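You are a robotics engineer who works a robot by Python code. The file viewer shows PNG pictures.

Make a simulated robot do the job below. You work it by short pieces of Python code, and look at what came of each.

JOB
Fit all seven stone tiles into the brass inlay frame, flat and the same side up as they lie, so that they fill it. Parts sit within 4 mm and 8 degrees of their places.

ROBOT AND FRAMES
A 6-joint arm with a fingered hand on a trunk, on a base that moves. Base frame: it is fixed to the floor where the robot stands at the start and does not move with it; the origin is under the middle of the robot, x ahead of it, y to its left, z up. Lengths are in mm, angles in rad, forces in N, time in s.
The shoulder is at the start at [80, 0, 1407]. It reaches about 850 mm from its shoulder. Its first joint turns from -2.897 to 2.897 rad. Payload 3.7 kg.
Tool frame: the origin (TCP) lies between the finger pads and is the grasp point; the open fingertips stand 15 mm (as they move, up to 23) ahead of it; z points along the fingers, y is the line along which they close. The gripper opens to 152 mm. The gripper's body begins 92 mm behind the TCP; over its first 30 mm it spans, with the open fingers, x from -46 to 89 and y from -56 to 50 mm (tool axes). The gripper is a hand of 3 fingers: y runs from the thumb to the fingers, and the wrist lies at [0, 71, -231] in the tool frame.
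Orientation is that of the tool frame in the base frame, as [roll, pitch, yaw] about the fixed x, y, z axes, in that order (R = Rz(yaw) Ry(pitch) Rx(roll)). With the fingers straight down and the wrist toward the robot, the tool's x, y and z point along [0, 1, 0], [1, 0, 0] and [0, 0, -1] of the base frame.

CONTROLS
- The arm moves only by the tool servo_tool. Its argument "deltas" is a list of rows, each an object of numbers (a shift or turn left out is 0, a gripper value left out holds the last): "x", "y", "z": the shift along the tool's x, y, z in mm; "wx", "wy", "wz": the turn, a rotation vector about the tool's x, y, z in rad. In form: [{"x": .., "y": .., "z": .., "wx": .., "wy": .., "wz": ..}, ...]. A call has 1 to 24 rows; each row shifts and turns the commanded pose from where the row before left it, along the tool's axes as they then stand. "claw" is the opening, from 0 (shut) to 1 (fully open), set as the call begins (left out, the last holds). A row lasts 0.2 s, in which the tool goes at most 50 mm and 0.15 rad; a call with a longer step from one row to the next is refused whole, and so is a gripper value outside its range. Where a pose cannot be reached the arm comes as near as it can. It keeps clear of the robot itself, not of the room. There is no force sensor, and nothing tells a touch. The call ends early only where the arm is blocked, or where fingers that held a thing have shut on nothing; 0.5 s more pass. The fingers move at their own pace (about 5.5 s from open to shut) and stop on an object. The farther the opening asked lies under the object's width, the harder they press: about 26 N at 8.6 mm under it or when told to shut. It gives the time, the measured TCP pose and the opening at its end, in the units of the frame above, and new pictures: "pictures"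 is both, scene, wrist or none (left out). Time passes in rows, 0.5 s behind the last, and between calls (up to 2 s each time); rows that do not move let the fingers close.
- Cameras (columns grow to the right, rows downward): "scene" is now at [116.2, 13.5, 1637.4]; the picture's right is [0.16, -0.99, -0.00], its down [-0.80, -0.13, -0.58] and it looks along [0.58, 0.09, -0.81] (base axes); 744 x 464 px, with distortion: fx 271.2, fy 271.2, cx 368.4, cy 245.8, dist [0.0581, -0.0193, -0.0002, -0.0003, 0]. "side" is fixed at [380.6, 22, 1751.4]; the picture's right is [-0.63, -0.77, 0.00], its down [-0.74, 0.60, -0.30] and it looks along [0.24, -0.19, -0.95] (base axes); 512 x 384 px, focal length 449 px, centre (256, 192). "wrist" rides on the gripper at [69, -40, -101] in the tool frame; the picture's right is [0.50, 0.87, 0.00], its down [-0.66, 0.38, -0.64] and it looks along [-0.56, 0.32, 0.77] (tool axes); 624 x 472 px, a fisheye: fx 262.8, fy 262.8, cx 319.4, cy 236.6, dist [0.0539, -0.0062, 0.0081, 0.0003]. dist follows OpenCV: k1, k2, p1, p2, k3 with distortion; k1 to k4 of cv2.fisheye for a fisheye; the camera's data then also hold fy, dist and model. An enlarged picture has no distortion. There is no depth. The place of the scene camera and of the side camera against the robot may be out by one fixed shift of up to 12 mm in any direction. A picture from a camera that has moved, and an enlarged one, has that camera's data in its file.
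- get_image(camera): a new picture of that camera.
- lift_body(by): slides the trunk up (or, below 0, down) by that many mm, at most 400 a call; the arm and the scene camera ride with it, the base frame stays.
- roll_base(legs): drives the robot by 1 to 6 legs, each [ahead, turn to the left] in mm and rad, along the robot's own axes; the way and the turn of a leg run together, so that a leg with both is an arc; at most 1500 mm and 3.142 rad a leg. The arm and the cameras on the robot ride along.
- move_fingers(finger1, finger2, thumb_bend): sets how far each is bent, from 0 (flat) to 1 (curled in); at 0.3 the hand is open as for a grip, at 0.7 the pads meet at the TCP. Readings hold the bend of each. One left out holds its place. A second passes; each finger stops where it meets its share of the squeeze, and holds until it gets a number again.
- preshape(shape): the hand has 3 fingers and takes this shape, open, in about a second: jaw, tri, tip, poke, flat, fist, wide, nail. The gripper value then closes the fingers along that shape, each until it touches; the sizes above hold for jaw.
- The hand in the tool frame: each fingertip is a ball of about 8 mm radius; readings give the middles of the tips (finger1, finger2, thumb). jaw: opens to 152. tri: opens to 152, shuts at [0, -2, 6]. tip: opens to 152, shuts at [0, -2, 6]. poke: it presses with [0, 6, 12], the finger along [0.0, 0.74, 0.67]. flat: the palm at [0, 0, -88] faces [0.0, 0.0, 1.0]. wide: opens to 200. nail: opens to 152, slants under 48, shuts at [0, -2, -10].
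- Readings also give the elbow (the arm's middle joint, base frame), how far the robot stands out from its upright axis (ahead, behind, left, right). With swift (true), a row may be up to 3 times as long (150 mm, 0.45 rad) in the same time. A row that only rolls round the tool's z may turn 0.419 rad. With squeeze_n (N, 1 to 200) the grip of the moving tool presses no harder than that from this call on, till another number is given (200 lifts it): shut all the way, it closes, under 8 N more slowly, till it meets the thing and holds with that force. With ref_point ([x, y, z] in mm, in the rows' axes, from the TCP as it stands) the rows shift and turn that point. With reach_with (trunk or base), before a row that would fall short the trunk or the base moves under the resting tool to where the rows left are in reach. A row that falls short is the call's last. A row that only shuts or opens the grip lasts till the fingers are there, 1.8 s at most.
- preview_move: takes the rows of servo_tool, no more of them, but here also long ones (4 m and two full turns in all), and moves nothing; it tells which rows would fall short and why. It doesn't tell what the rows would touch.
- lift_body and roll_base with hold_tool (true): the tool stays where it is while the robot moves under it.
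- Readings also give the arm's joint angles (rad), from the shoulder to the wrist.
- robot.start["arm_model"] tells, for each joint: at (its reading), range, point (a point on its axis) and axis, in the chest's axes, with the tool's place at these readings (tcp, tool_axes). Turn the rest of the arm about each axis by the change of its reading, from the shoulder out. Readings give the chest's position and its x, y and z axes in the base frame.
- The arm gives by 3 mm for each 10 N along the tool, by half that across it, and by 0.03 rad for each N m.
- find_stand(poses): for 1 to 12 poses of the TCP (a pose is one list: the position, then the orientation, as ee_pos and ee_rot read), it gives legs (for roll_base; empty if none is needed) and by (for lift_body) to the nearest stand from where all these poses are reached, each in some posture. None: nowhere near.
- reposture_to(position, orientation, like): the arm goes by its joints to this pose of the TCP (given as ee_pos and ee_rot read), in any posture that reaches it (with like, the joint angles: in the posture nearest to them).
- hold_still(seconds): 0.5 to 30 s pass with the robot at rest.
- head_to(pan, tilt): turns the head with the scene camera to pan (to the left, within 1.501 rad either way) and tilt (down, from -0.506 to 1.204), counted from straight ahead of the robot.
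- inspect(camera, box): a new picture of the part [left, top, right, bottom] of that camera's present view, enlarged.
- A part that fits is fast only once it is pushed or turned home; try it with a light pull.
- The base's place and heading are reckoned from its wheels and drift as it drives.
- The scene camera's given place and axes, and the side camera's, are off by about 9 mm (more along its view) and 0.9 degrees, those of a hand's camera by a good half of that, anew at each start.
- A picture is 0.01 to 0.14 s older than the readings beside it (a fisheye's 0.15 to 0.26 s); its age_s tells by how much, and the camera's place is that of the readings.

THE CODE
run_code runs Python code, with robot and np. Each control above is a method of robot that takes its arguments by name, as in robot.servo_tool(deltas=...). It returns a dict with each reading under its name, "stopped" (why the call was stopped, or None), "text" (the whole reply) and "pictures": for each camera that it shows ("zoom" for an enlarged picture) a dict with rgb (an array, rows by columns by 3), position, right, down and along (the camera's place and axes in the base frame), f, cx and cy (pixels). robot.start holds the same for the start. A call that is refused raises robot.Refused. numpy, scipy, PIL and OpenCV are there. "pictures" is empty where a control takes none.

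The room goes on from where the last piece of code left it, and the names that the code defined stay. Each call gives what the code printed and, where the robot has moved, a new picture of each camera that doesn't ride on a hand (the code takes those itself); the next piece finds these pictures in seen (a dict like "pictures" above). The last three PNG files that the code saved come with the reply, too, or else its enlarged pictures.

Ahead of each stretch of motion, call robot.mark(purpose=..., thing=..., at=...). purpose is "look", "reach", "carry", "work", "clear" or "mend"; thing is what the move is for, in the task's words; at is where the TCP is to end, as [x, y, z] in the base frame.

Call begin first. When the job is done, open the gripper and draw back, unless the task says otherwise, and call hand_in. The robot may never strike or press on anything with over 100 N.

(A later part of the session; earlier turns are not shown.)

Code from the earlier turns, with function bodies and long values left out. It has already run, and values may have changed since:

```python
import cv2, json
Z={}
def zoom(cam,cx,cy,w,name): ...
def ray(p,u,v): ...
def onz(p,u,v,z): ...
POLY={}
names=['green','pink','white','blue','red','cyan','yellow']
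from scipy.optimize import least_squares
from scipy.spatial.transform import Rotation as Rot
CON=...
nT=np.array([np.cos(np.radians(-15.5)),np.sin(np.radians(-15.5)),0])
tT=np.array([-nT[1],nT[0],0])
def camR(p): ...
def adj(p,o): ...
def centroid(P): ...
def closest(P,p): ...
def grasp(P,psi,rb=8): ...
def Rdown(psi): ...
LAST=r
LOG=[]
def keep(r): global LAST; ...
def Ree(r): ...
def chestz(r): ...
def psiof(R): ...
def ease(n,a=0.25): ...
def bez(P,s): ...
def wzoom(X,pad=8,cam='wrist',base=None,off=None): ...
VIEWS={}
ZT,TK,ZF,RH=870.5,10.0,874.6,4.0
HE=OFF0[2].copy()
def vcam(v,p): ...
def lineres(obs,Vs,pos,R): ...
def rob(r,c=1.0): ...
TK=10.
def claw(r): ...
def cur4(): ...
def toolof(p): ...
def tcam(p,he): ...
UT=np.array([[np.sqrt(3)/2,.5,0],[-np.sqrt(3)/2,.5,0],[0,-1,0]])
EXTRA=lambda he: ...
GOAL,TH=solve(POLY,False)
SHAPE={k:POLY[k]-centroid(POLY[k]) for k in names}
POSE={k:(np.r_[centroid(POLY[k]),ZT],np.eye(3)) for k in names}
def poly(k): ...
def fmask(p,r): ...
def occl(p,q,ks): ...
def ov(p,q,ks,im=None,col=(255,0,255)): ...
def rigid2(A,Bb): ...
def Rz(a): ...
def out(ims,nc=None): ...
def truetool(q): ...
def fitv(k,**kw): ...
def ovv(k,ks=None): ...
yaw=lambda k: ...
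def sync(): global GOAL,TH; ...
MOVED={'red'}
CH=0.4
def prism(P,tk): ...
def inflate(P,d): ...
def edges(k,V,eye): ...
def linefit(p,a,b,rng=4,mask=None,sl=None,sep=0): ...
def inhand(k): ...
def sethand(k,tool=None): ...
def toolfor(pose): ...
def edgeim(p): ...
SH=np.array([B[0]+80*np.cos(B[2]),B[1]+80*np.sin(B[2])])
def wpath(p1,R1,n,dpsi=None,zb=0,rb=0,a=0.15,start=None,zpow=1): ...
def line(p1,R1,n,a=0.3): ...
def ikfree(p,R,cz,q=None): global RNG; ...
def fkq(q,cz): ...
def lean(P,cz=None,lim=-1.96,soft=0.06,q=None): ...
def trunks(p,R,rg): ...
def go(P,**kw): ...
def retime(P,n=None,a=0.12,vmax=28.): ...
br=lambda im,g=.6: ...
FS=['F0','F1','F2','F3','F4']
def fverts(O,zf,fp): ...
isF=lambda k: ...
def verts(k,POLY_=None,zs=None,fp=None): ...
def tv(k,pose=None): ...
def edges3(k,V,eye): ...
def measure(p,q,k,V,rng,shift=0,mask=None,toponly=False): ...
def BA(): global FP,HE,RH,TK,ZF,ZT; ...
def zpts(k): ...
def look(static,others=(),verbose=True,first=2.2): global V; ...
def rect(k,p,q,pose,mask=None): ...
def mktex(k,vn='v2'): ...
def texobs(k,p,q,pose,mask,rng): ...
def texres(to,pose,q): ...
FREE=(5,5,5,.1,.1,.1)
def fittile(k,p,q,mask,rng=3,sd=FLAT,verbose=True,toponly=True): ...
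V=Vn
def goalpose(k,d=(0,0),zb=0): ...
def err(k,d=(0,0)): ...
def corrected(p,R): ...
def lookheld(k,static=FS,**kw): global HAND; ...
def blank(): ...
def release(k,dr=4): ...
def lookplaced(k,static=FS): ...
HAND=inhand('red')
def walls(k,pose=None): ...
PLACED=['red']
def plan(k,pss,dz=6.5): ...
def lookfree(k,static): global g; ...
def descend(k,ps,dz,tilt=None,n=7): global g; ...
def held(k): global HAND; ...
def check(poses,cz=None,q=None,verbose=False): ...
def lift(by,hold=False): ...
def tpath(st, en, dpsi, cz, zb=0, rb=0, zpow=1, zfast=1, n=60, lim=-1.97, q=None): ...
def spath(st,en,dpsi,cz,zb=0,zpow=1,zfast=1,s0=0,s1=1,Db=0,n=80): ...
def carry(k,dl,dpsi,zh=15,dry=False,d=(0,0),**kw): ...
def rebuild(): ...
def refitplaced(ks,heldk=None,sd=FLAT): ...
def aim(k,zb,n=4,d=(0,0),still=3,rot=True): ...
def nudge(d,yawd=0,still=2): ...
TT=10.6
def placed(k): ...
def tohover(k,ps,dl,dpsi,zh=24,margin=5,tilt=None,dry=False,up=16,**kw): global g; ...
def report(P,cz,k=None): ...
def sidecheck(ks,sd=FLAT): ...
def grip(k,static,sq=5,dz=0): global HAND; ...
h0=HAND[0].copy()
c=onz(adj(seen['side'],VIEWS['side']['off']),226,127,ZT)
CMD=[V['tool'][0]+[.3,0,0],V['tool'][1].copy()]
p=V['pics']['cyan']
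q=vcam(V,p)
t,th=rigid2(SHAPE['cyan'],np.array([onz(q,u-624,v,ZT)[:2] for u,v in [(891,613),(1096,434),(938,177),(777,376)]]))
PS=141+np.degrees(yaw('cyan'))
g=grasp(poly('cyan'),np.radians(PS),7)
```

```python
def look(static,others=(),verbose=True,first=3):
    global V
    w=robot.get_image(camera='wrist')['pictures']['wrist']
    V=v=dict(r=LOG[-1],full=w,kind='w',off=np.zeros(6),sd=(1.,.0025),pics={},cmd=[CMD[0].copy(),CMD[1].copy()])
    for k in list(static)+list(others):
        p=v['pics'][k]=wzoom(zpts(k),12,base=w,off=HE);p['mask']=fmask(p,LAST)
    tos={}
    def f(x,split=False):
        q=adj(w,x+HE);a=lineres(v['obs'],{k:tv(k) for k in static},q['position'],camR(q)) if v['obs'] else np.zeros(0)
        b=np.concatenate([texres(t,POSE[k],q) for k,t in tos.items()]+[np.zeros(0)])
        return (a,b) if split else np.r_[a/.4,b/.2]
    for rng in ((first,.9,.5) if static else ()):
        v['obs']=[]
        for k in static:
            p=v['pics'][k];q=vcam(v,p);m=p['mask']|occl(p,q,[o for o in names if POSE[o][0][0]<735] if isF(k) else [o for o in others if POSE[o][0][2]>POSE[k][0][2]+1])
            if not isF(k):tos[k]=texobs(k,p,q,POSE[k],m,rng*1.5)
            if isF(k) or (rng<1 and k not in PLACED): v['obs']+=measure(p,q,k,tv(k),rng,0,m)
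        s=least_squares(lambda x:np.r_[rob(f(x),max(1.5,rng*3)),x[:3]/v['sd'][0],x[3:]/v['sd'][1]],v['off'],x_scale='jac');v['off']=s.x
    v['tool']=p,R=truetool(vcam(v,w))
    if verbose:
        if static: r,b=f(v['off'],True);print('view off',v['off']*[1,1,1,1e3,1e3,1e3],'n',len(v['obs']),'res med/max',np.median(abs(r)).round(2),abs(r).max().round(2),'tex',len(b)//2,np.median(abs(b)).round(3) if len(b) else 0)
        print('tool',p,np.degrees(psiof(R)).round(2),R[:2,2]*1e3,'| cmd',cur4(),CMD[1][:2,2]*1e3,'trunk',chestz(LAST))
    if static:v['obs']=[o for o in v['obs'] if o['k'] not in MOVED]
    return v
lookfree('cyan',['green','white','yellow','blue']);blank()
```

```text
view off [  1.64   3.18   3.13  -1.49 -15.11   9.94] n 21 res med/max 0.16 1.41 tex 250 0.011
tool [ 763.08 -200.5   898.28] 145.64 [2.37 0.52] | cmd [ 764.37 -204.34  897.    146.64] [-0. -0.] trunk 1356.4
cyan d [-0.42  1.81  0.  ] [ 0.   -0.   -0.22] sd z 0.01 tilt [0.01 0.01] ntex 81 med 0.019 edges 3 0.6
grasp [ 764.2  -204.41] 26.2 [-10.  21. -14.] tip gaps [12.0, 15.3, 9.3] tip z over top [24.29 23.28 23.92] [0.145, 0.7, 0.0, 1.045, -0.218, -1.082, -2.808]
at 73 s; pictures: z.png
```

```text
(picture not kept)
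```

```python
P=line(np.r_[g['c']+[.5,-.2],ZT+6.1],CMD[1],5);go(P+P[-1:]*2)
lookfree('cyan',['green','white','yellow','blue']);dz=V['tool'][0][2]-ZT;print(dz)
assert np.linalg.norm(V['tool'][0][:2]-g['c'])<2.5 and abs(dz-5.3)<2.5
grip('cyan',['green','white','yellow','blue'],dz=(5.3-dz if abs(dz-5.3)>.4 else 0));out([ovv('cyan')])
```

```text
view off [ 0.16 -0.69 -1.36 -0.2   1.35 -0.54] n 19 res med/max 0.13 1.12 tex 251 0.009
tool [ 763.93 -204.89  875.34] 146.6 [-0.83 -0.71] | cmd [ 764.7  -204.61  874.52  146.64] [-0. -0.] trunk 1356.4
cyan d [-0.   -0.01 -0.  ] [-0.    0.    0.01] sd z 0.01 tilt [0.01 0.01] ntex 84 med 0.022 edges 3 0.59
grasp [ 764.16 -204.59] 26.2 [-11.  20. -12.] tip gaps [12.3, 11.0, 12.4] tip z over top [1.45 0.3  0.91] [0.145, 0.702, 0.0, 0.955, -0.23, -0.993, -2.784]
6.918245002063713
[[22.4, 13.6, 5.7], [-23.7, 12.5, 6.4], [-0.2, -24.2, 5.9]] 34.5 75.5
view off [ 0.62  0.32 -0.21  1.17  0.02  0.31] n 20 res med/max 0.14 1.01 tex 250 0.008
tool [ 764.25 -204.37  874.11] 146.62 [-0.72 -0.89] | cmd [ 764.7  -204.61  872.9   146.64] [-0. -0.] trunk 1356.4
cyan d [-0.26  0.86 -0.1 ] [-0.05  0.35  1.54] sd z 0.09 tilt [0.13 0.11] ntex 70 med 0.021 edges 3 0.51
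in hand [-1.87  2.35  5.78] [-0.18 -0.26]
at 76 s; pictures: scene, side, p28.png
```

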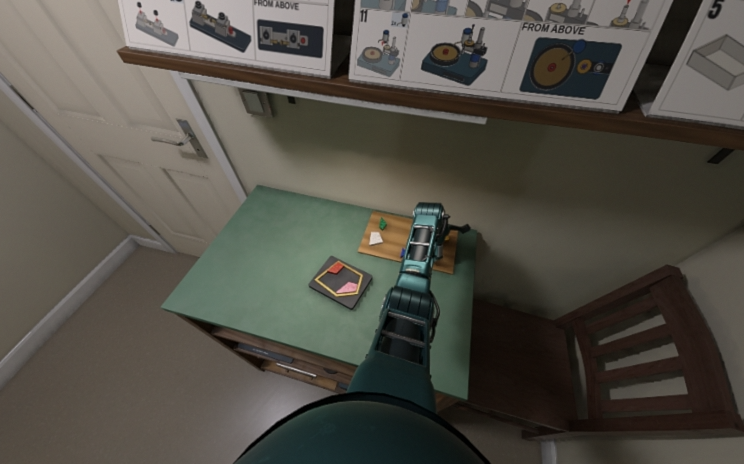

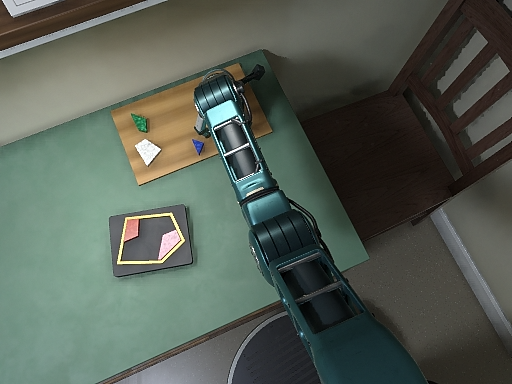

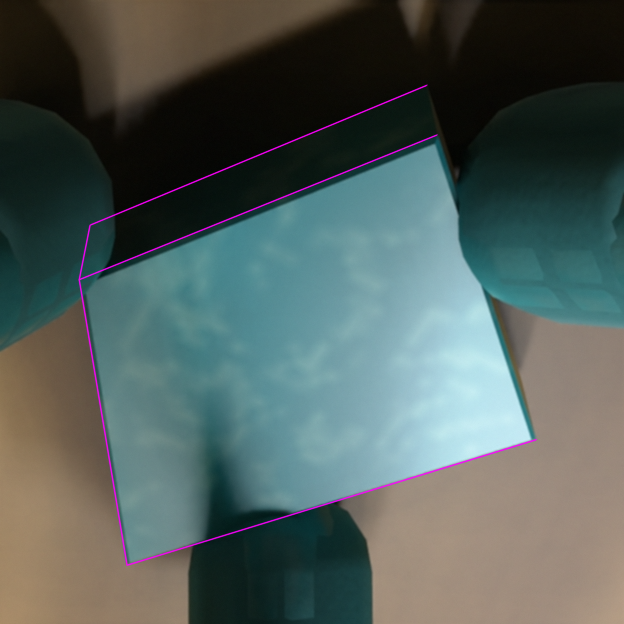

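```python
P=line(CMD[0]+[0,0,12],CMD[1],4);go(P+P[-1:]*2);held('cyan');out([ovv('cyan')])
```

```text
cyan d [-0.03  0.31  0.81] [-0.05 -0.36  0.3 ] sd z 0.1 tilt [0.13 0.11] ntex 70 med 0.024 edges 3 1.11
in hand [-2.11  2.54  4.96] [-0.02  0.07] [[22.4, 13.6, 5.7], [-23.7, 12.5, 6.4], [-0.2, -24.2, 5.9]]
at 77 s; pictures: scene, side, p29.png
```

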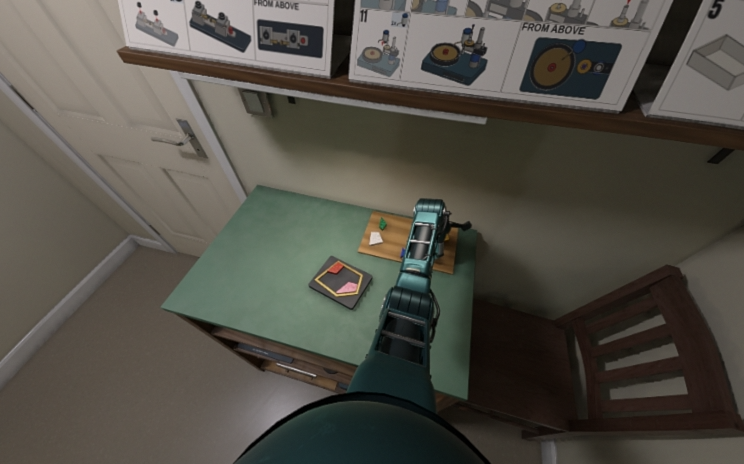

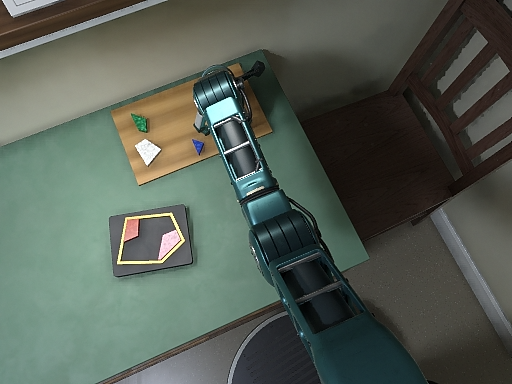

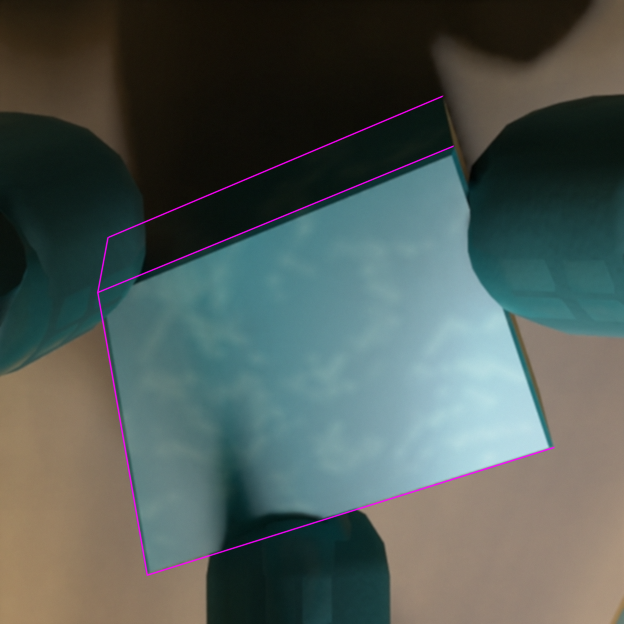

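```python
def carry(k,dl,dpsi,zh=15,dry=False,d=(0,0),vmax=22,**kw):
    pg,Rg=toolfor(goalpose(k,d,zh));c0=list(CMD);CMD[0]=CMD[0]+[0,0,dl];cz=chestz(LAST)+dl
    try: P=retime(lean(spath(CMD,(pg,Rg),dpsi,cz,**kw),cz=cz,lim=-1.98,soft=.04),vmax=vmax)
    finally: CMD[:]=c0
    c=report(P,cz,k)
    if dry:return
    assert c[0]<.1 and c[1]>.015
    if dl: lift(dl)
    go(P+P[-1:]*(1 if len(P)!=24 else 0))
carry('cyan',0,-32,zh=17,zb=14,zpow=.6,zfast=2)
lookheld('cyan',first=3);VIEWS['v13']=V;print(HAND[0],LAST['joint angles']);refitplaced(['pink','red'],'cyan')
out([V['full']['rgb'],ovv('cyan',['cyan','pink','F2','F3'])])
```

```text
15 (np.float64(0.0), np.float64(0.215), 1062, array([-0.39,  0.44,  0.  ,  1.53, -0.7 , -1.77, -1.95])) lean 0 low [871, 880, 888, 892, 894, 892, 887, 882, 882] radius [579, 571, 554, 534, 510, 484, 458, 448]
view off [-1.48 -1.21 -0.39 -0.97 -0.68 -0.97] n 16 res med/max 0.15 0.5 tex 0 0
tool [662.49  21.45 899.46] 113.93 [ 5.56 -1.91] | cmd [662.36  21.14 898.51 113.79] [-0.15  1.2 ] trunk 1356.4
cyan d [ 0.04  0.   -0.11] [-0.25 -0.2  -0.14] sd z 0.08 tilt [0.1  0.09] ntex 78 med 0.015 edges 3 0.54
ERR cyan centre [ 0.28  0.22 17.84] yaw 0.0 tilt [-0.53  0.43] worst corner 0.35 z [18.03 17.57 17.72 18.07]
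[-2.14  2.53  5.07] [-0.394, 0.438, 0.0, 1.525, -0.707, -1.768, -1.948]
pink d [0.24 0.19 0.  ] [-0.   0.  -0.3] sd z 0.01 tilt [0.01 0.01] ntex 7 med 0.039 edges 2 1.82
ERR pink centre [-0.11 -0.23  0.  ] yaw -0.26 tilt [0. 0.] worst corner 0.37 z [0. 0. 0. 0. 0.]
red d [ 0.22  0.2  -0.  ] [-0.   -0.   -0.08] sd z 0.01 tilt [0.01 0.01] ntex 13 med 0.004 edges 3 0.82
ERR red centre [ 0.21  0.63 -0.  ] yaw -0.33 tilt [-0.  0.] worst corner 0.79 z [-0. -0. -0. -0.]
at 80 s; pictures: scene, side, p30.png
```

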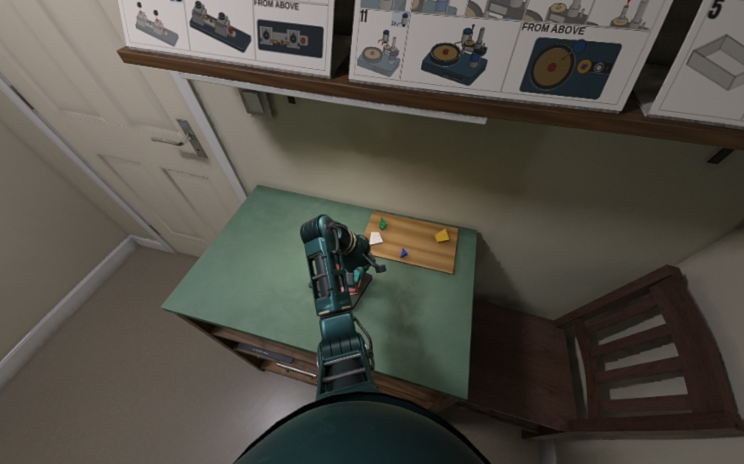

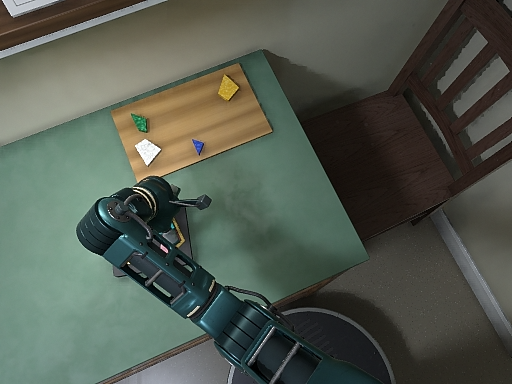

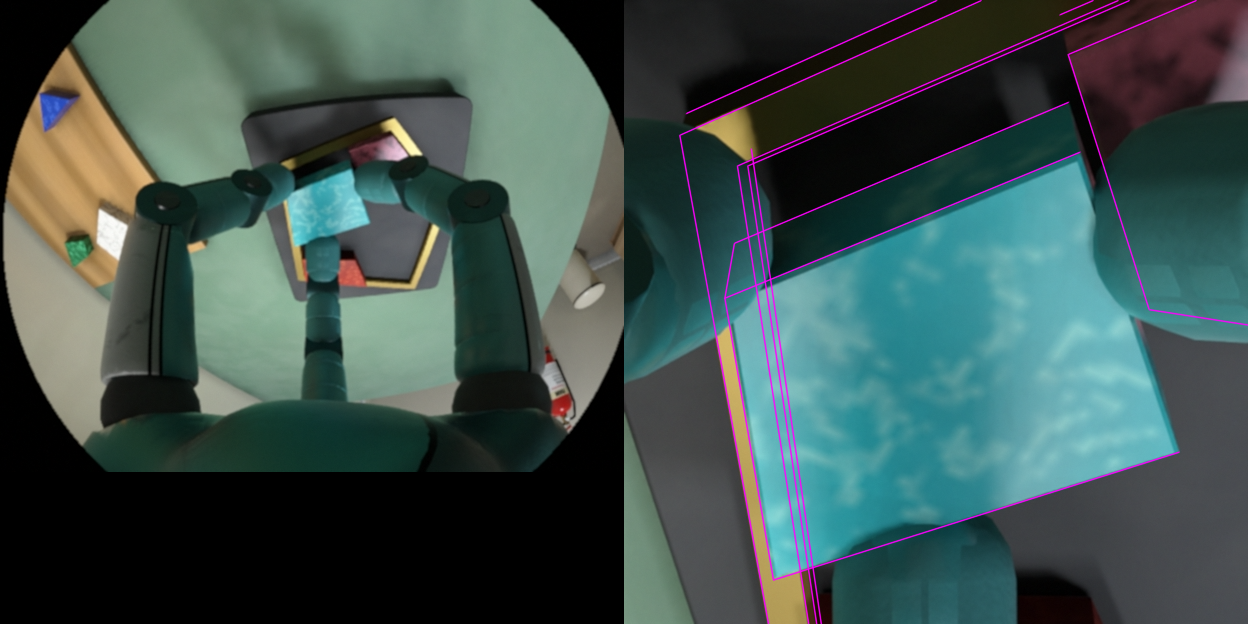

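```python
POSE['pink']=(goalpose('pink',(-.33,-.32))[0],Rz(TH['pink']+.0005));POSE['red']=(goalpose('red',(0.03,.48))[0],Rz(TH['red']-.0045))
def relpose(k,d,zb,tilt,az,dyaw=0):
    # high side toward azimuth az; (d,zb) place the middle of the tile's underside
    a=np.radians(az);R=Rot.from_rotvec(np.radians(tilt)*np.array([np.sin(a),-np.cos(a),0])).as_matrix()@Rz(TH[k]+np.radians(dyaw))
    return np.r_[centroid(GOAL[k])+d,ZF-RH+zb]+R@[0,0,TT],R
def support(xy,k):
    if any(closest(poly(o),xy)[0]<0 for o in PLACED if o!=k):return TT
    return RH if closest(POLY['outer'],xy)[0]<0 and closest(POLY['frame'],xy)[0]>.6 else 0
def tipclear(k,tool):
    p,R=tool;o=[]
    for u,t in zip(UT,np.array(LAST['fingertips'])):
        c=p+R@(u*(t@u+1)+[0,0,7.1]);o.append(min(c[2]-np.sqrt(81-rr*rr)-(ZF-RH)-support(c[:2]+rr*np.array([np.cos(a),np.sin(a)]),k) for rr in(0,2,4,6,8) for a in np.arange(12)*np.pi/6))
    return np.array(o)
def slot(k,pose=None,tool=None):
    pose=POSE[k] if pose is None else pose;n=len(SHAPE[k]);L=tv(k,pose)[n:2*n];s=''
    for a,i,b,j in CON+[(b,j,a,i) for a,i,b,j in CON if b!='frame']:
        if a==k and (b=='frame' or b in PLACED):
            Bq=POLY['frame'] if b=='frame' else poly(b);e=Bq[(j+1)%len(Bq)]-Bq[j];e=e/np.linalg.norm(e);nn=np.array([e[1],-e[0]])*(-1 if b=='frame' else 1)
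            s+=f" e{i}|{b}{j}: {(L[[i,(i+1)%n],:2]-Bq[j])@nn}"
    print('gaps',s,'\n corner z',L[:,2]-(ZF-RH)-(TT-TK+CH),'tip clearance',tipclear(k,toolfor(pose) if tool is None else tool))
def aimp(pose,n=5,still=2):
    P=line(*corrected(*toolfor(pose)),n);r=go(P+P[-1:]*still)
RP=relpose('cyan',(.6,1.9),8.7,8,172);slot('cyan',RP);trunks(*toolfor(RP),[1356])
```

```text
gaps  e2|frame2: [2.18 2.11] e3|frame3: [0.72 0.82] e1|pink2: [1.12 1.09] 
 corner z [ 5.13 11.02 11.6   7.08] tip clearance [1.54 6.49 1.25]
1356 [-0.36  0.54  1.33 -0.64 -1.79 -1.98] 0.0 elbow z 1081
at 80 s; pictures: none, as the robot has not moved
```

```python
aimp(relpose('cyan',(.6,1.9),8.1,8,172));lookheld('cyan');slot('cyan');print(HAND[0],LAST['fingertips']);blank()
```

```text
view off [ 0.63 -0.14 -0.55  0.08  2.42  0.32] n 14 res med/max 0.12 0.35 tex 0 0
tool [665.04  22.63 888.93] 113.2 [-142.36   26.5 ] | cmd [664.99  22.41 888.66 113.45] [-147.1    28.08] trunk 1356.4
cyan d [-0.03 -0.04  0.12] [-0.03  0.03  0.03] sd z 0.08 tilt [0.1  0.09] ntex 78 med 0.013 edges 3 0.29
ERR cyan centre [0.5  1.79 7.53] yaw -0.57 tilt [ 7.98 -1.16] worst corner 2.05 z [ 3.92  9.87 10.47  5.89]
gaps  e2|frame2: [2.18 1.9 ] e3|frame3: [0.83 0.69] e1|pink2: [1.16 0.9 ] 
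 corner z [ 3.92  9.87 10.47  5.89] tip clearance [ 0.28  5.19 -0.05]
[-2.09  2.51  4.96] [[22.4, 13.6, 5.7], [-23.7, 12.5, 6.4], [-0.2, -24.2, 5.9]]
at 82 s; pictures: scene, side, z.png
```

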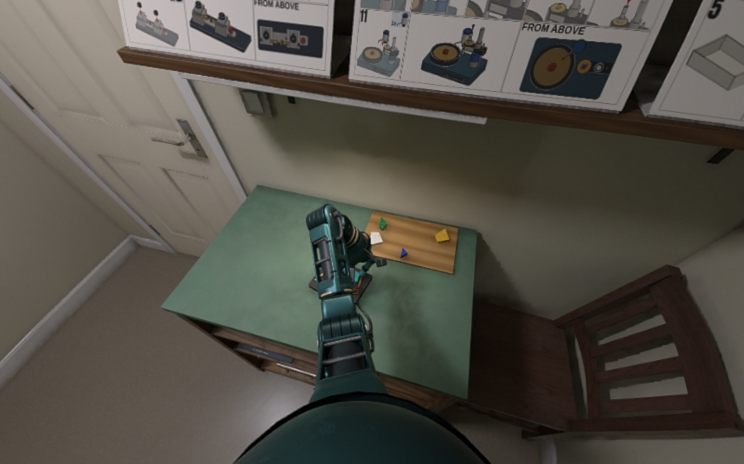

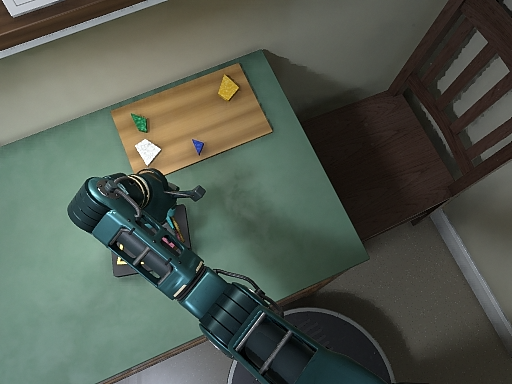

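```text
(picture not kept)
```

```python
release('cyan',3.5)
def lookplaced(k,static=FS,d=(0,0)):
    POSE[k]=goalpose(k,d);look(static,[k]);fitv(k,sd=FREE,rng=4);fitv(k,sd=FREE,rng=1.5,verbose=False);err(k);slot(k,tool=V['tool']);print(LAST['bend'])
lookplaced('cyan',d=(.5,1.8));out([ovv('cyan',['cyan','pink','F2','F3'])])
```

```text
[[25.0, 13.7, 5.7], [-25.7, 15.1, 5.9], [-0.4, -29.7, 5.8]]
view off [ 0.92 -0.36 -0.43 -1.06  1.57 -0.11] n 14 res med/max 0.14 0.77 tex 0 0
tool [664.79  22.77 888.61] 113.19 [-140.88   26.91] | cmd [664.99  22.41 888.66 113.45] [-147.1    28.08] trunk 1356.4
cyan d [ 0.67  0.51 -0.03] [-0.06  0.14 -0.45] sd z 0.08 tilt [0.11 0.1 ] ntex 85 med 0.013 edges 4 0.4
ERR cyan centre [ 1.15  2.3  -0.02] yaw -0.46 tilt [0.14 0.05] worst corner 2.74 z [-0.09 -0.    0.05 -0.02]
gaps  e2|frame2: [2.82 2.52] e3|frame3: [0.54 0.25] e1|pink2: [1.42 1.08] 
 corner z [-0.09 -0.    0.05 -0.02] tip clearance [0.25 4.72 1.48]
[0.59, 0.59, 0.59]
at 83 s; pictures: scene, side, p31.png
```

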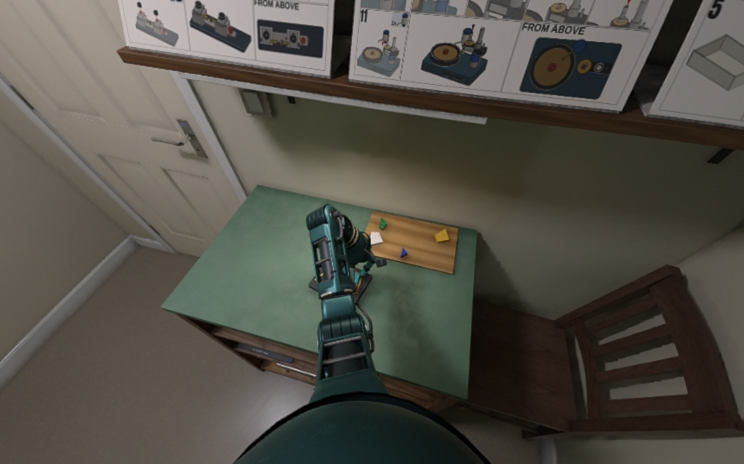

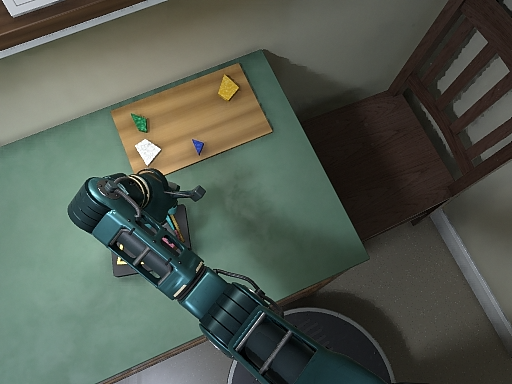

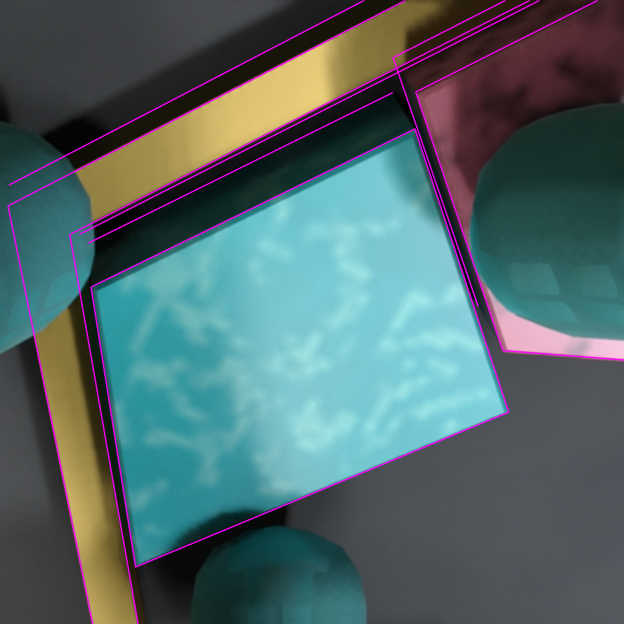

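```python
robot.mark(purpose='work',thing='cyan stone tile',at=CMD[0].round(1).tolist())
r=keep(robot.move_fingers(finger2=0.642));print(r['fingertips'],r['bend'])
lookplaced('cyan');blank()
```

```text
[[25.0, 13.7, 5.7], [-21.9, 12.3, 6.8], [-0.4, -29.7, 5.8]] [0.59, 0.62, 0.59]
view off [ 0.78 -0.54 -0.64 -1.1   1.66 -0.14] n 13 res med/max 0.14 0.72 tex 0 0
tool [664.86  22.81 888.68] 113.21 [-140.58   27.18] | cmd [664.99  22.41 888.66 113.45] [-147.1    28.08] trunk 1356.4
cyan d [-0.23  0.21  0.1 ] [ 0.04  0.09 -1.56] sd z 0.08 tilt [0.12 0.11] ntex 80 med 0.012 edges 4 0.43
ERR cyan centre [-0.24  0.22  0.1 ] yaw -1.55 tilt [ 0.1  -0.04] worst corner 1.01 z [0.06 0.14 0.14 0.08]
gaps  e2|frame2: [ 0.87 -0.05] e3|frame3: [ 0.81 -0.13] e1|pink2: [ 0.91 -0.05] 
 corner z [0.06 0.14 0.14 0.08] tip clearance [0.32 5.1  1.55]
[0.59, 0.62, 0.59]
at 84 s; pictures: scene, side, z.png
```

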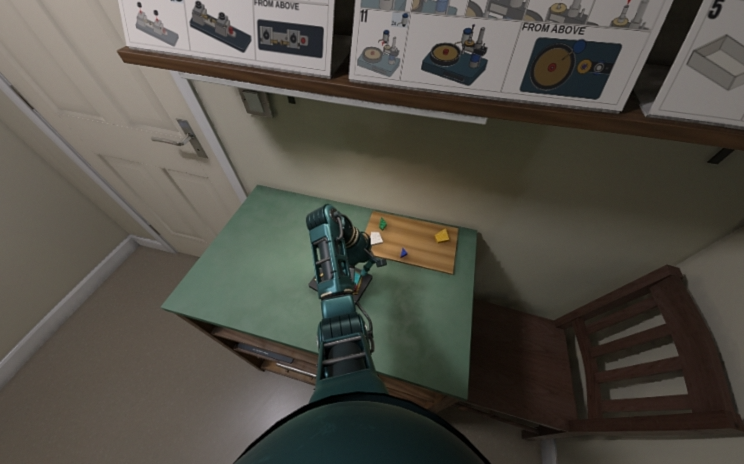

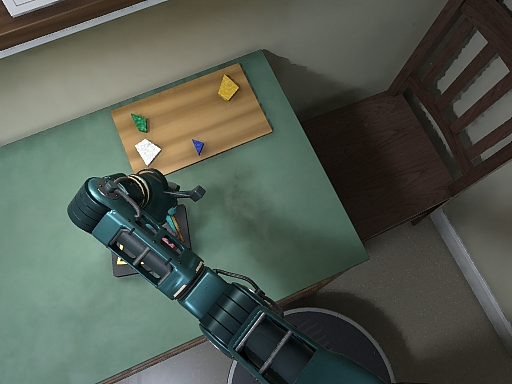

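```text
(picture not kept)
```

```python
nudge([-1.6,-0.2,0.1]);lookplaced('cyan');blank()
```

```text
[-0.363, 0.538, 0.0, 1.328, -0.646, -1.792, -1.972] [[25.0, 13.7, 5.7], [-19.0, 11.0, 6.5], [-0.4, -29.7, 5.8]]
view off [ 0.24  0.07  1.07 -1.46  0.66  0.32] n 13 res med/max 0.15 0.6 tex 0 0
tool [664.2   23.26 889.35] 113.25 [-140.08   27.68] | cmd [663.39  22.21 888.76 113.45] [-147.1    28.08] trunk 1356.4
cyan d [-0.81 -0.06  0.11] [0.04 0.11 0.05] sd z 0.09 tilt [0.13 0.14] ntex 73 med 0.019 edges 4 0.57
ERR cyan centre [-0.83 -0.06  0.11] yaw 0.06 tilt [ 0.11 -0.04] worst corner 0.85 z [0.06 0.15 0.15 0.08]
gaps  e2|frame2: [-0.08 -0.08] e3|frame3: [0.83 0.83] e1|pink2: [-0.01 -0.05] 
 corner z [0.06 0.15 0.15 0.08] tip clearance [0.98 5.98 0.86]
[0.59, 0.63, 0.59]
at 85 s; pictures: scene, side, z.png
```

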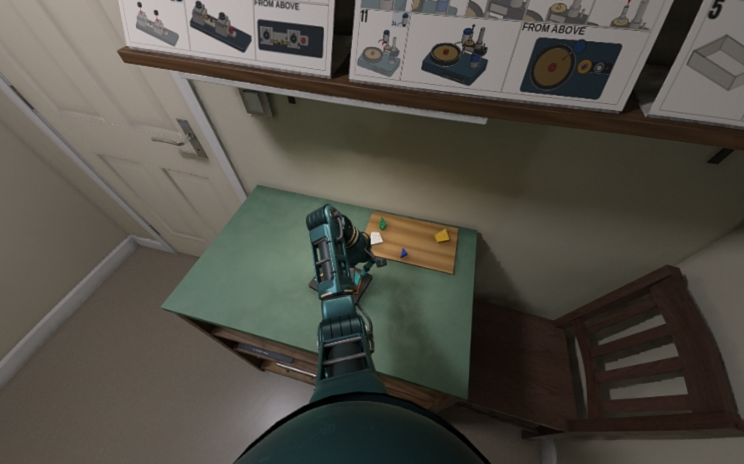

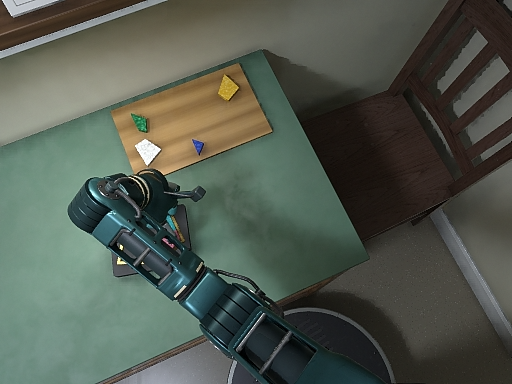

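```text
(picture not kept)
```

```python
placed('cyan')
ZTab=ZT-TT-6
q=vcam(VIEWS['side'],Z['sC']);E=[onz(q,u/2,v/2,ZTab) for u,v in[(0,150),(398,1)]];q=vcam(VIEWS['side'],Z['side0']);E+=[onz(q,0,147,ZTab),onz(q,262,49,ZTab)]
q=vcam(VIEWS['sc1'],Z['cA']);E+=[onz(q,u/2,v/2,ZTab) for u,v in[(85,1),(1487,420)]]
for e in E:print(e,e@nT,e@tT)
for vn,pts in(('v3',[(2,(313,398)),(2,(485,356)),(0,(962,397)),(0,(826,327))]),('v6',[(2,(345,404)),(2,(514,371)),(0,(938,403)),(0,(802,339))])):
    q=tcam(VIEWS[vn]['full'],HE)
    for i,uv in pts:
        o,d=ray(q,uv[0]/2,uv[1]/2);n=np.cross(UT[i],[0,0,1]);n*=np.sign(n@o);X=o+d*(10-o@n)/(d@n);print(vn,i,'r',(X@UT[i]).round(1),'z',X[2].round(1))
q=tcam(VIEWS['v3']['full'],HE);o,d=ray(q,251/2,405/2);n=np.array([1.,0,0]);print(o+d*(10-o@n)/(d@n))
for k,ps in(('green',150),('yellow',119)):g=grasp(poly(k),np.radians(ps),7);print(k,g['c']@nT[:2],g['c']@tT[:2])
out([zoom('side',262,55,84,'tmp')['rgb'],cv2.resize(zoom('scene',470,245,120,'tmp')['rgb'],None,fx=.83,fy=.83)])
```

```text
[ 919.   -224.    851.82] 945.4393236535777 29.734639417495572
[ 897.96 -302.17  851.82] 946.0508856501887 -51.207899648640584
[1033.26  200.98  851.82] 941.9680887641381 469.7998533161771
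[ 871.69 -398.3   851.82] 946.4317164204862 -150.86114018684364
[996.28  67.19 851.82] 942.0866618188797 330.98906864358884
[ 876.04 -381.18  851.82] 946.0499942344351 -133.20841482585496
v3 2 r 58.1 z -45.2
v3 2 r 39.0 z -17.7
v3 0 r 55.3 z -44.0
v3 0 r 44.3 z -11.5
v6 2 r 53.8 z -43.8
v6 2 r 33.2 z -18.4
v6 0 r 51.9 z -43.2
v6 0 r 39.2 z -11.8
[ 10.   -64.36 -51.11]
green 870.7106231929174 169.92253492812446
yellow 872.6030829270807 -35.85601403678143
at 85 s; pictures: p32.png
```

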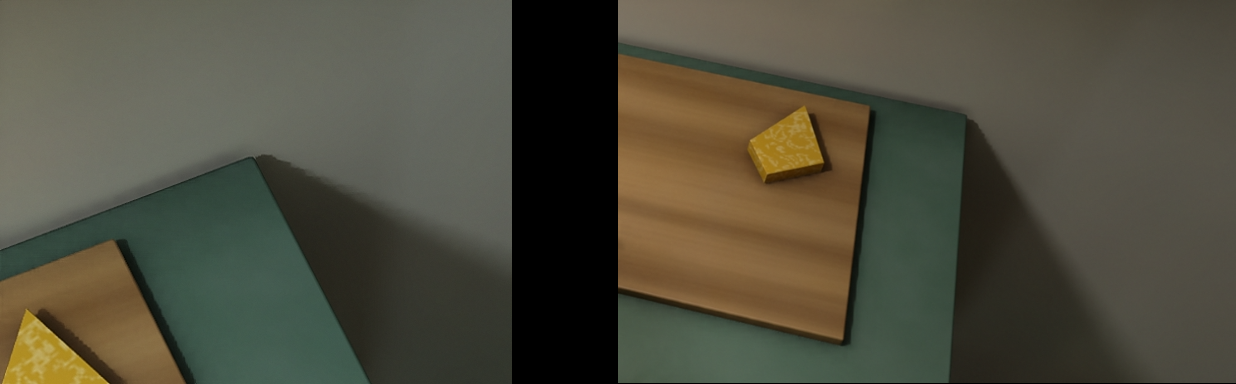

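```python
def fargrasp(k,ps,tiltdeg,short):
    g=grasp(poly(k),np.radians(ps),7);u=np.r_[g['c']-SH,0];u/=np.linalg.norm(u)
    return g,u,np.r_[g['c'],ZT]-u*short,Rot.from_rotvec(np.cross([0,0,-1],u)*np.radians(tiltdeg)).as_matrix()@Rdown(np.radians(ps))
def tofar(k,ps,tiltdeg,short,dpsi,back,zmid=925,margin=5):
    g,u,p,R=fargrasp(k,ps,tiltdeg,short);cz=chestz(LAST);c0=list(CMD)
    robot.mark(purpose='reach',thing=k+' stone tile',at=(p+[0,0,5.5]).round(1).tolist())
    U=[(CMD[0]+[0,0,16*f],CMD[1]) for f in(.35,1)];CMD[0]=CMD[0]+[0,0,16]
    try:P=U+retime(lean(spath(CMD,(np.r_[(p-u*back)[:2],zmid],R),dpsi,cz,zb=8,zpow=.6),lim=-1.98,soft=.04))
    finally:CMD[:]=c0
    report(P,cz);go(P,claw=claw(g['r']+margin))
    r=lift(1122-cz,True);print(r['ee_pos'],r['ee_rot'],CMD[0],chestz(r),r['joint angles'])
tofar('green',150,.6,1.2,37,45)
look(['white','yellow','blue','green']);blank()
```

```text
13 (np.float64(0.0), np.float64(0.171), 1081, array([-0.12,  0.94,  0.  ,  0.65, -0.38, -0.99, -2.52])) lean 9 low [876, 888, 895, 903, 908, 910, 908, 908] radius [450, 453, 479, 527, 576, 613, 624]
[836.7, -65.9, 925.3] [-3.133, 0.002, -2.098] [838.37 -65.63 925.  ] 1122.4 [-0.126, 1.185, 0.0, 1.03, -0.325, -1.574, -2.737]
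view off [ 0.51 -1.62  0.45 -0.31 -0.14 -2.14] n 15 res med/max 0.11 0.67 tex 86 0.016
tool [837.76 -65.04 925.54] 149.83 [ 9.04 -0.96] | cmd [838.37 -65.63 925.   150.  ] [10.44 -0.75] trunk 1122.4
at 92 s; pictures: scene, side, z.png
```

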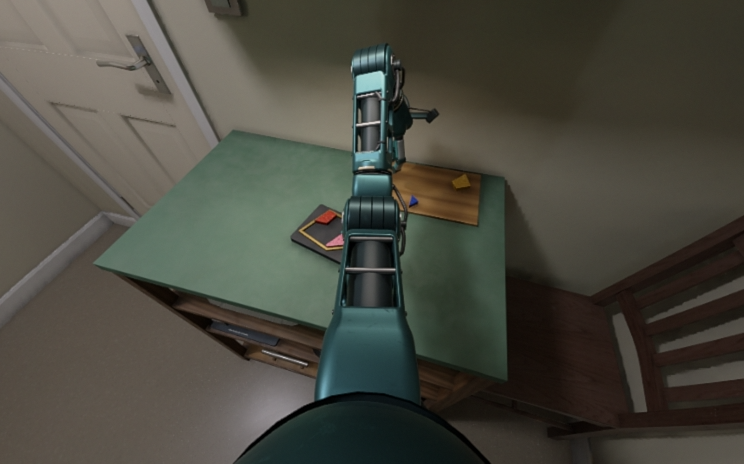

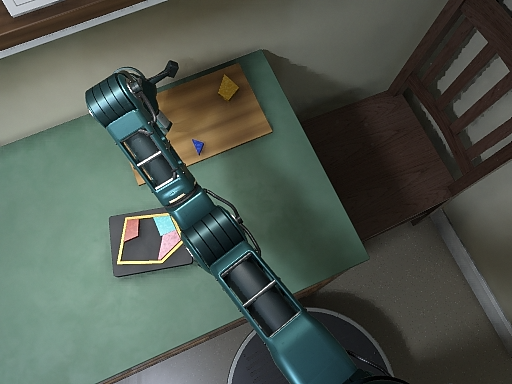

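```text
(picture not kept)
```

```python
VIEWS['v14']=V
g,u,p,R=fargrasp('green',150,.6,1.2);p1=p+[0,0,24]
P=[(bez([CMD[0],p1+[0,0,18],p1],s),R) for s in ease(8,.45)];print(check(P));go(P+P[-1:])
lookfree('green',['white','yellow','blue']);out([V['full']['rgb'],ovv('green')])
```

```text
(np.float64(0.0), np.float64(0.266), 1028, array([-0.12,  1.38,  0.  ,  0.45, -0.34, -1.2 , -2.62]))
view off [ 0.52  0.82 -0.33 -1.06  1.46  0.45] n 11 res med/max 0.13 0.79 tex 53 0.015
tool [882.64 -68.37 892.51] 149.82 [ 5.84 -2.03] | cmd [883.26 -68.86 892.42 150.  ] [10.44 -0.75] trunk 1122.4
green d [-0.03 -0.   -0.  ] [-0.    0.    0.11] sd z 0.01 tilt [0.01 0.01] ntex 36 med 0.023 edges 4 0.83
grasp [884.33 -68.95] 20.3 [ 29. -10. -31.] tip gaps [10.9, 12.7, 10.2] tip z over top [17.49 16.94 18.44] [-0.122, 1.391, 0.0, 0.41, -0.349, -1.183, -2.602]
at 94 s; pictures: scene, side, p33.png
```

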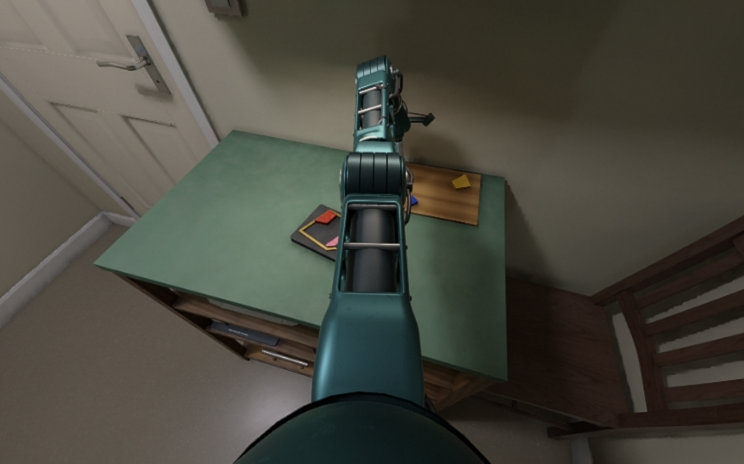

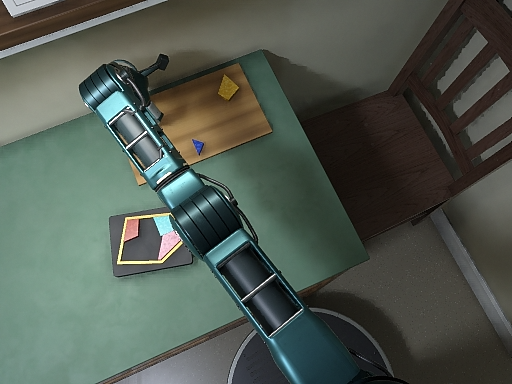

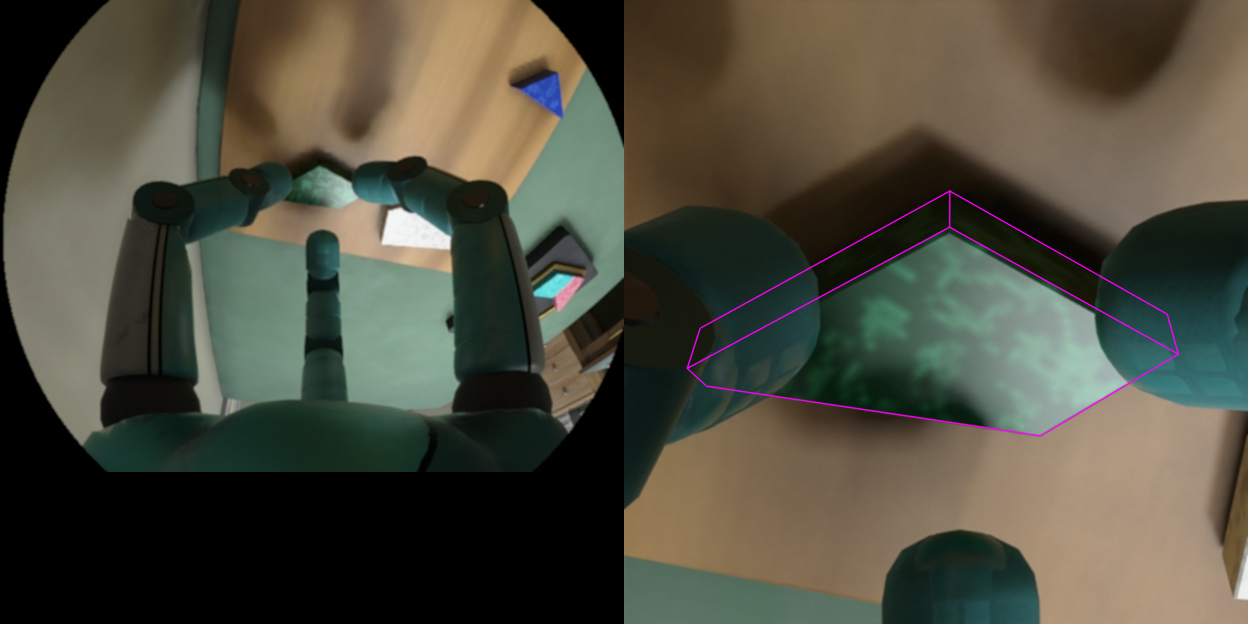

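```python
def downgrip(k,static,dxy=(0,0)):
    dz=V['tool'][0][2]-CMD[0][2];dz=float(np.clip(dz,-.6,1.0))
    P=line(np.r_[CMD[0][:2]+dxy,ZT+5.3-dz],CMD[1],5);go(P+P[-1:]);lookfree(k,static);dz=V['tool'][0][2]-ZT
    assert np.linalg.norm(V['tool'][0][:2]-g['c'])<3.6 and abs(dz-5.3)<2.5
    grip(k,static,dz=(5.4-dz if dz>5.9 else 0));a=ovv(k)
    assert HAND[0][2]<6.3
    P=line(CMD[0]+[0,0,12],CMD[1],4);go(P+P[-1:]);held(k);out([a,ovv(k)])
downgrip('green',['white','yellow','blue'],(0.2,-.4))
```

```text
view off [ 0.34  0.43  0.81  0.54 -0.63 -0.06] n 13 res med/max 0.12 1.12 tex 66 0.013
tool [882.66 -68.28 873.92] 149.82 [ 7.42 -0.5 ] | cmd [883.46 -69.26 873.63 150.  ] [10.44 -0.75] trunk 1122.4
green d [-0.03 -0.07 -0.  ] [ 0.    0.   -0.11] sd z 0.01 tilt [0.01 0.01] ntex 54 med 0.016 edges 5 1.14
grasp [884.33 -69.02] 20.3 [ 29. -10. -31.] tip gaps [10.7, 12.1, 10.1] tip z over top [-1.14 -0.4  -0.12] [-0.12, 1.368, 0.0, 0.391, -0.354, -1.143, -2.587]
[[16.0, 9.4, 4.7], [-17.7, 9.8, 6.2], [0.7, -17.1, 6.1]] 23.2 96.9
view off [ 0.25 -0.12  1.37  0.45 -0.84  0.55] n 12 res med/max 0.11 0.96 tex 52 0.016
tool [882.78 -68.39 872.91] 149.79 [ 7.15 -0.92] | cmd [883.46 -69.26 873.63 150.  ] [10.44 -0.75] trunk 1122.4
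green d [-2.44  2.46  0.48] [-1.09  0.2   1.51] sd z 0.13 tilt [0.23 0.18] ntex 30 med 0.023 edges 4 0.39
in hand [-3.9   2.85  4.  ] [-1.2   0.01]
green d [-0.01  0.02 -0.04] [-0.06 -0.06  0.01] sd z 0.14 tilt [0.23 0.19] ntex 29 med 0.026 edges 4 0.66
in hand [-3.9   2.87  4.04] [-1.22  0.09] [[16.0, 9.4, 4.7], [-17.7, 9.8, 6.2], [0.7, -17.1, 6.1]]
at 98 s; pictures: scene, side, p34.png
```

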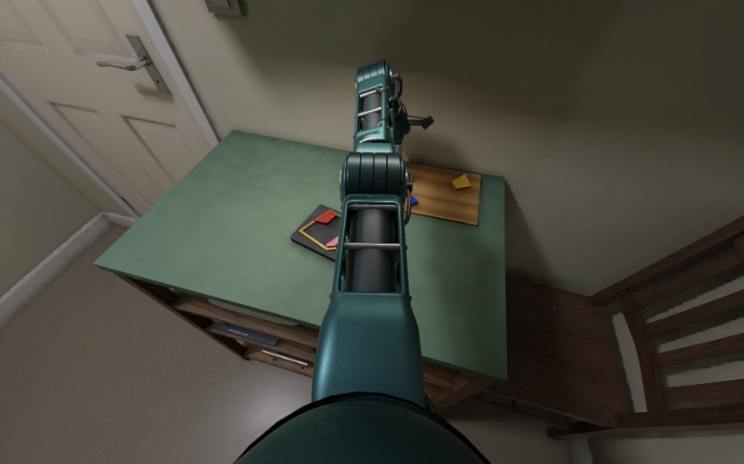

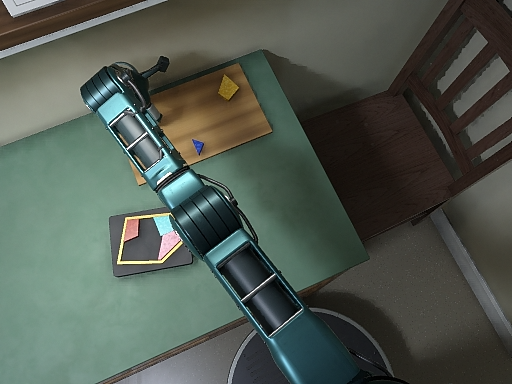

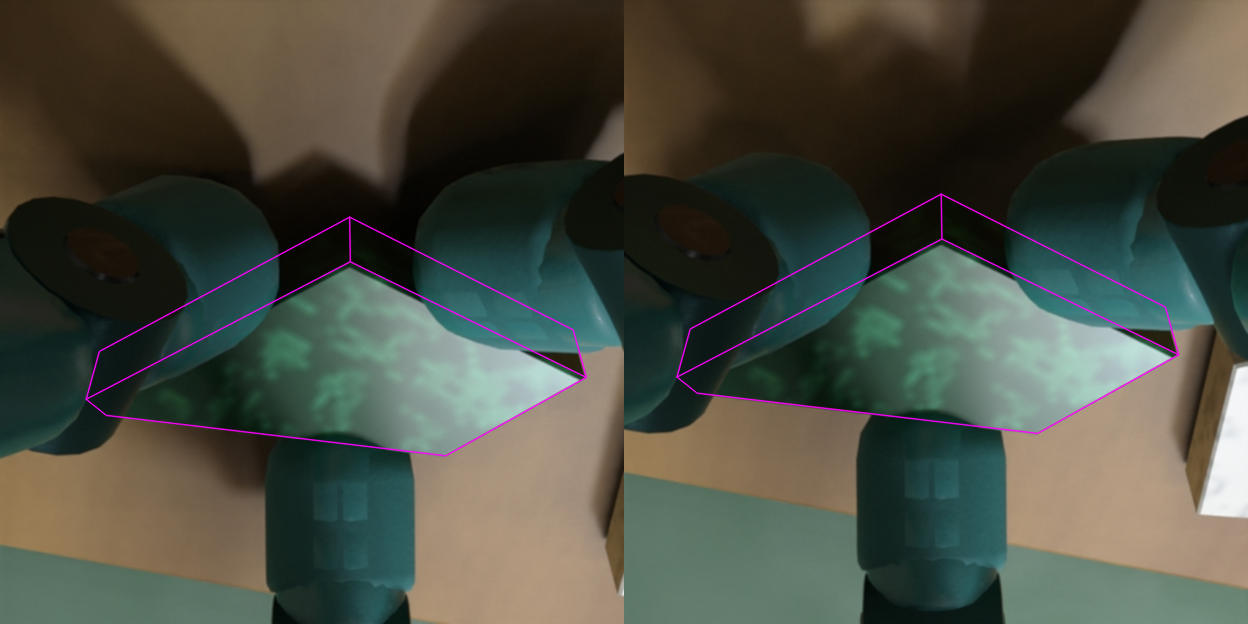

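```python
RP=relpose('green',(-.6,1.2-2.4),9.3,9,-25);slot('green',RP);trunks(*toolfor(RP),[1262,1300,1340])
carry('green',140,-254,zh=17,zb=26,zpow=.7,zfast=3,s0=.6,Db=-3,dry=True)
```

```text
gaps  e2|red2: [1.04 1.16] e4|frame0: [0.57 0.71] e3|frame4: [1.54 1.43] 
 corner z [ 5.77  9.1  12.06 11.16  5.85] tip clearance [0.11 6.04 2.69]
1262 [-0.32  0.5   1.78  0.56 -1.8   2.22] 0.0 elbow z 979
1300 [-0.32  0.44  1.71  0.55 -1.7   2.16] 0.0 elbow z 1007
1340 [-0.32  0.4   1.62  0.54 -1.59  2.09] 0.0 elbow z 1039
35 (np.float64(0.0), np.float64(0.027), 998, array([-0.27,  0.59,  0.  ,  1.63,  0.67, -1.85,  2.29])) lean 24 low [1009, 1002, 987, 972, 959, 947, 931, 918, 910, 904, 899, 896, 897, 899, 898, 892, 885, 881, 881] radius [668, 661, 643, 620, 595, 576, 596, 612, 621, 624, 619, 610, 599, 577, 541, 501, 483, 476]
at 98 s; pictures: none, as the robot has not moved
```

```python
carry('green',140,-254,zh=18,zb=26,zpow=.7,zfast=3,s0=.6,Db=-3,vmax=26,d=(-.6,-1.2))
lookheld('green',static=FS+['red','cyan','pink']);print(HAND[0],LAST['joint angles'])
out([V['full']['rgb'],ovv('green',['green','red','F4','F0'])])
```

```text
35 (np.float64(0.0), np.float64(0.027), 998, array([-0.27,  0.59,  0.  ,  1.63,  0.68, -1.86,  2.29])) lean 24 low [1009, 1002, 987, 973, 960, 948, 932, 919, 911, 905, 900, 897, 897, 900, 899, 893, 886, 882, 882] radius [668, 661, 643, 620, 596, 576, 596, 612, 622, 624, 619, 611, 600, 578, 542, 500, 482, 475]
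view off [ 0.28  0.07  0.24 -0.24  0.3  -2.81] n 6 res med/max 0.2 1.37 tex 119 0.014
tool [673.48 105.66 897.45] -104.78 [-22.67  -0.39] | cmd [ 673.43  105.68  898.5  -104.86] [-20.9    3.94] trunk 1257.4
green d [ 0.12 -0.03 -0.65] [0.56 0.65 0.22] sd z 0.12 tilt [0.17 0.22] ntex 30 med 0.01 edges 4 1.24
ERR green centre [-0.58 -1.21 16.32] yaw 0.29 tilt [ 0.75 -0.31] worst corner 1.46 z [16.63 16.34 16.08 16.14 16.62]
[-3.77  2.86  4.69] [-0.271, 0.599, 0.0, 1.639, 0.674, -1.871, 2.299]
at 110 s; pictures: scene, side, p35.png
```

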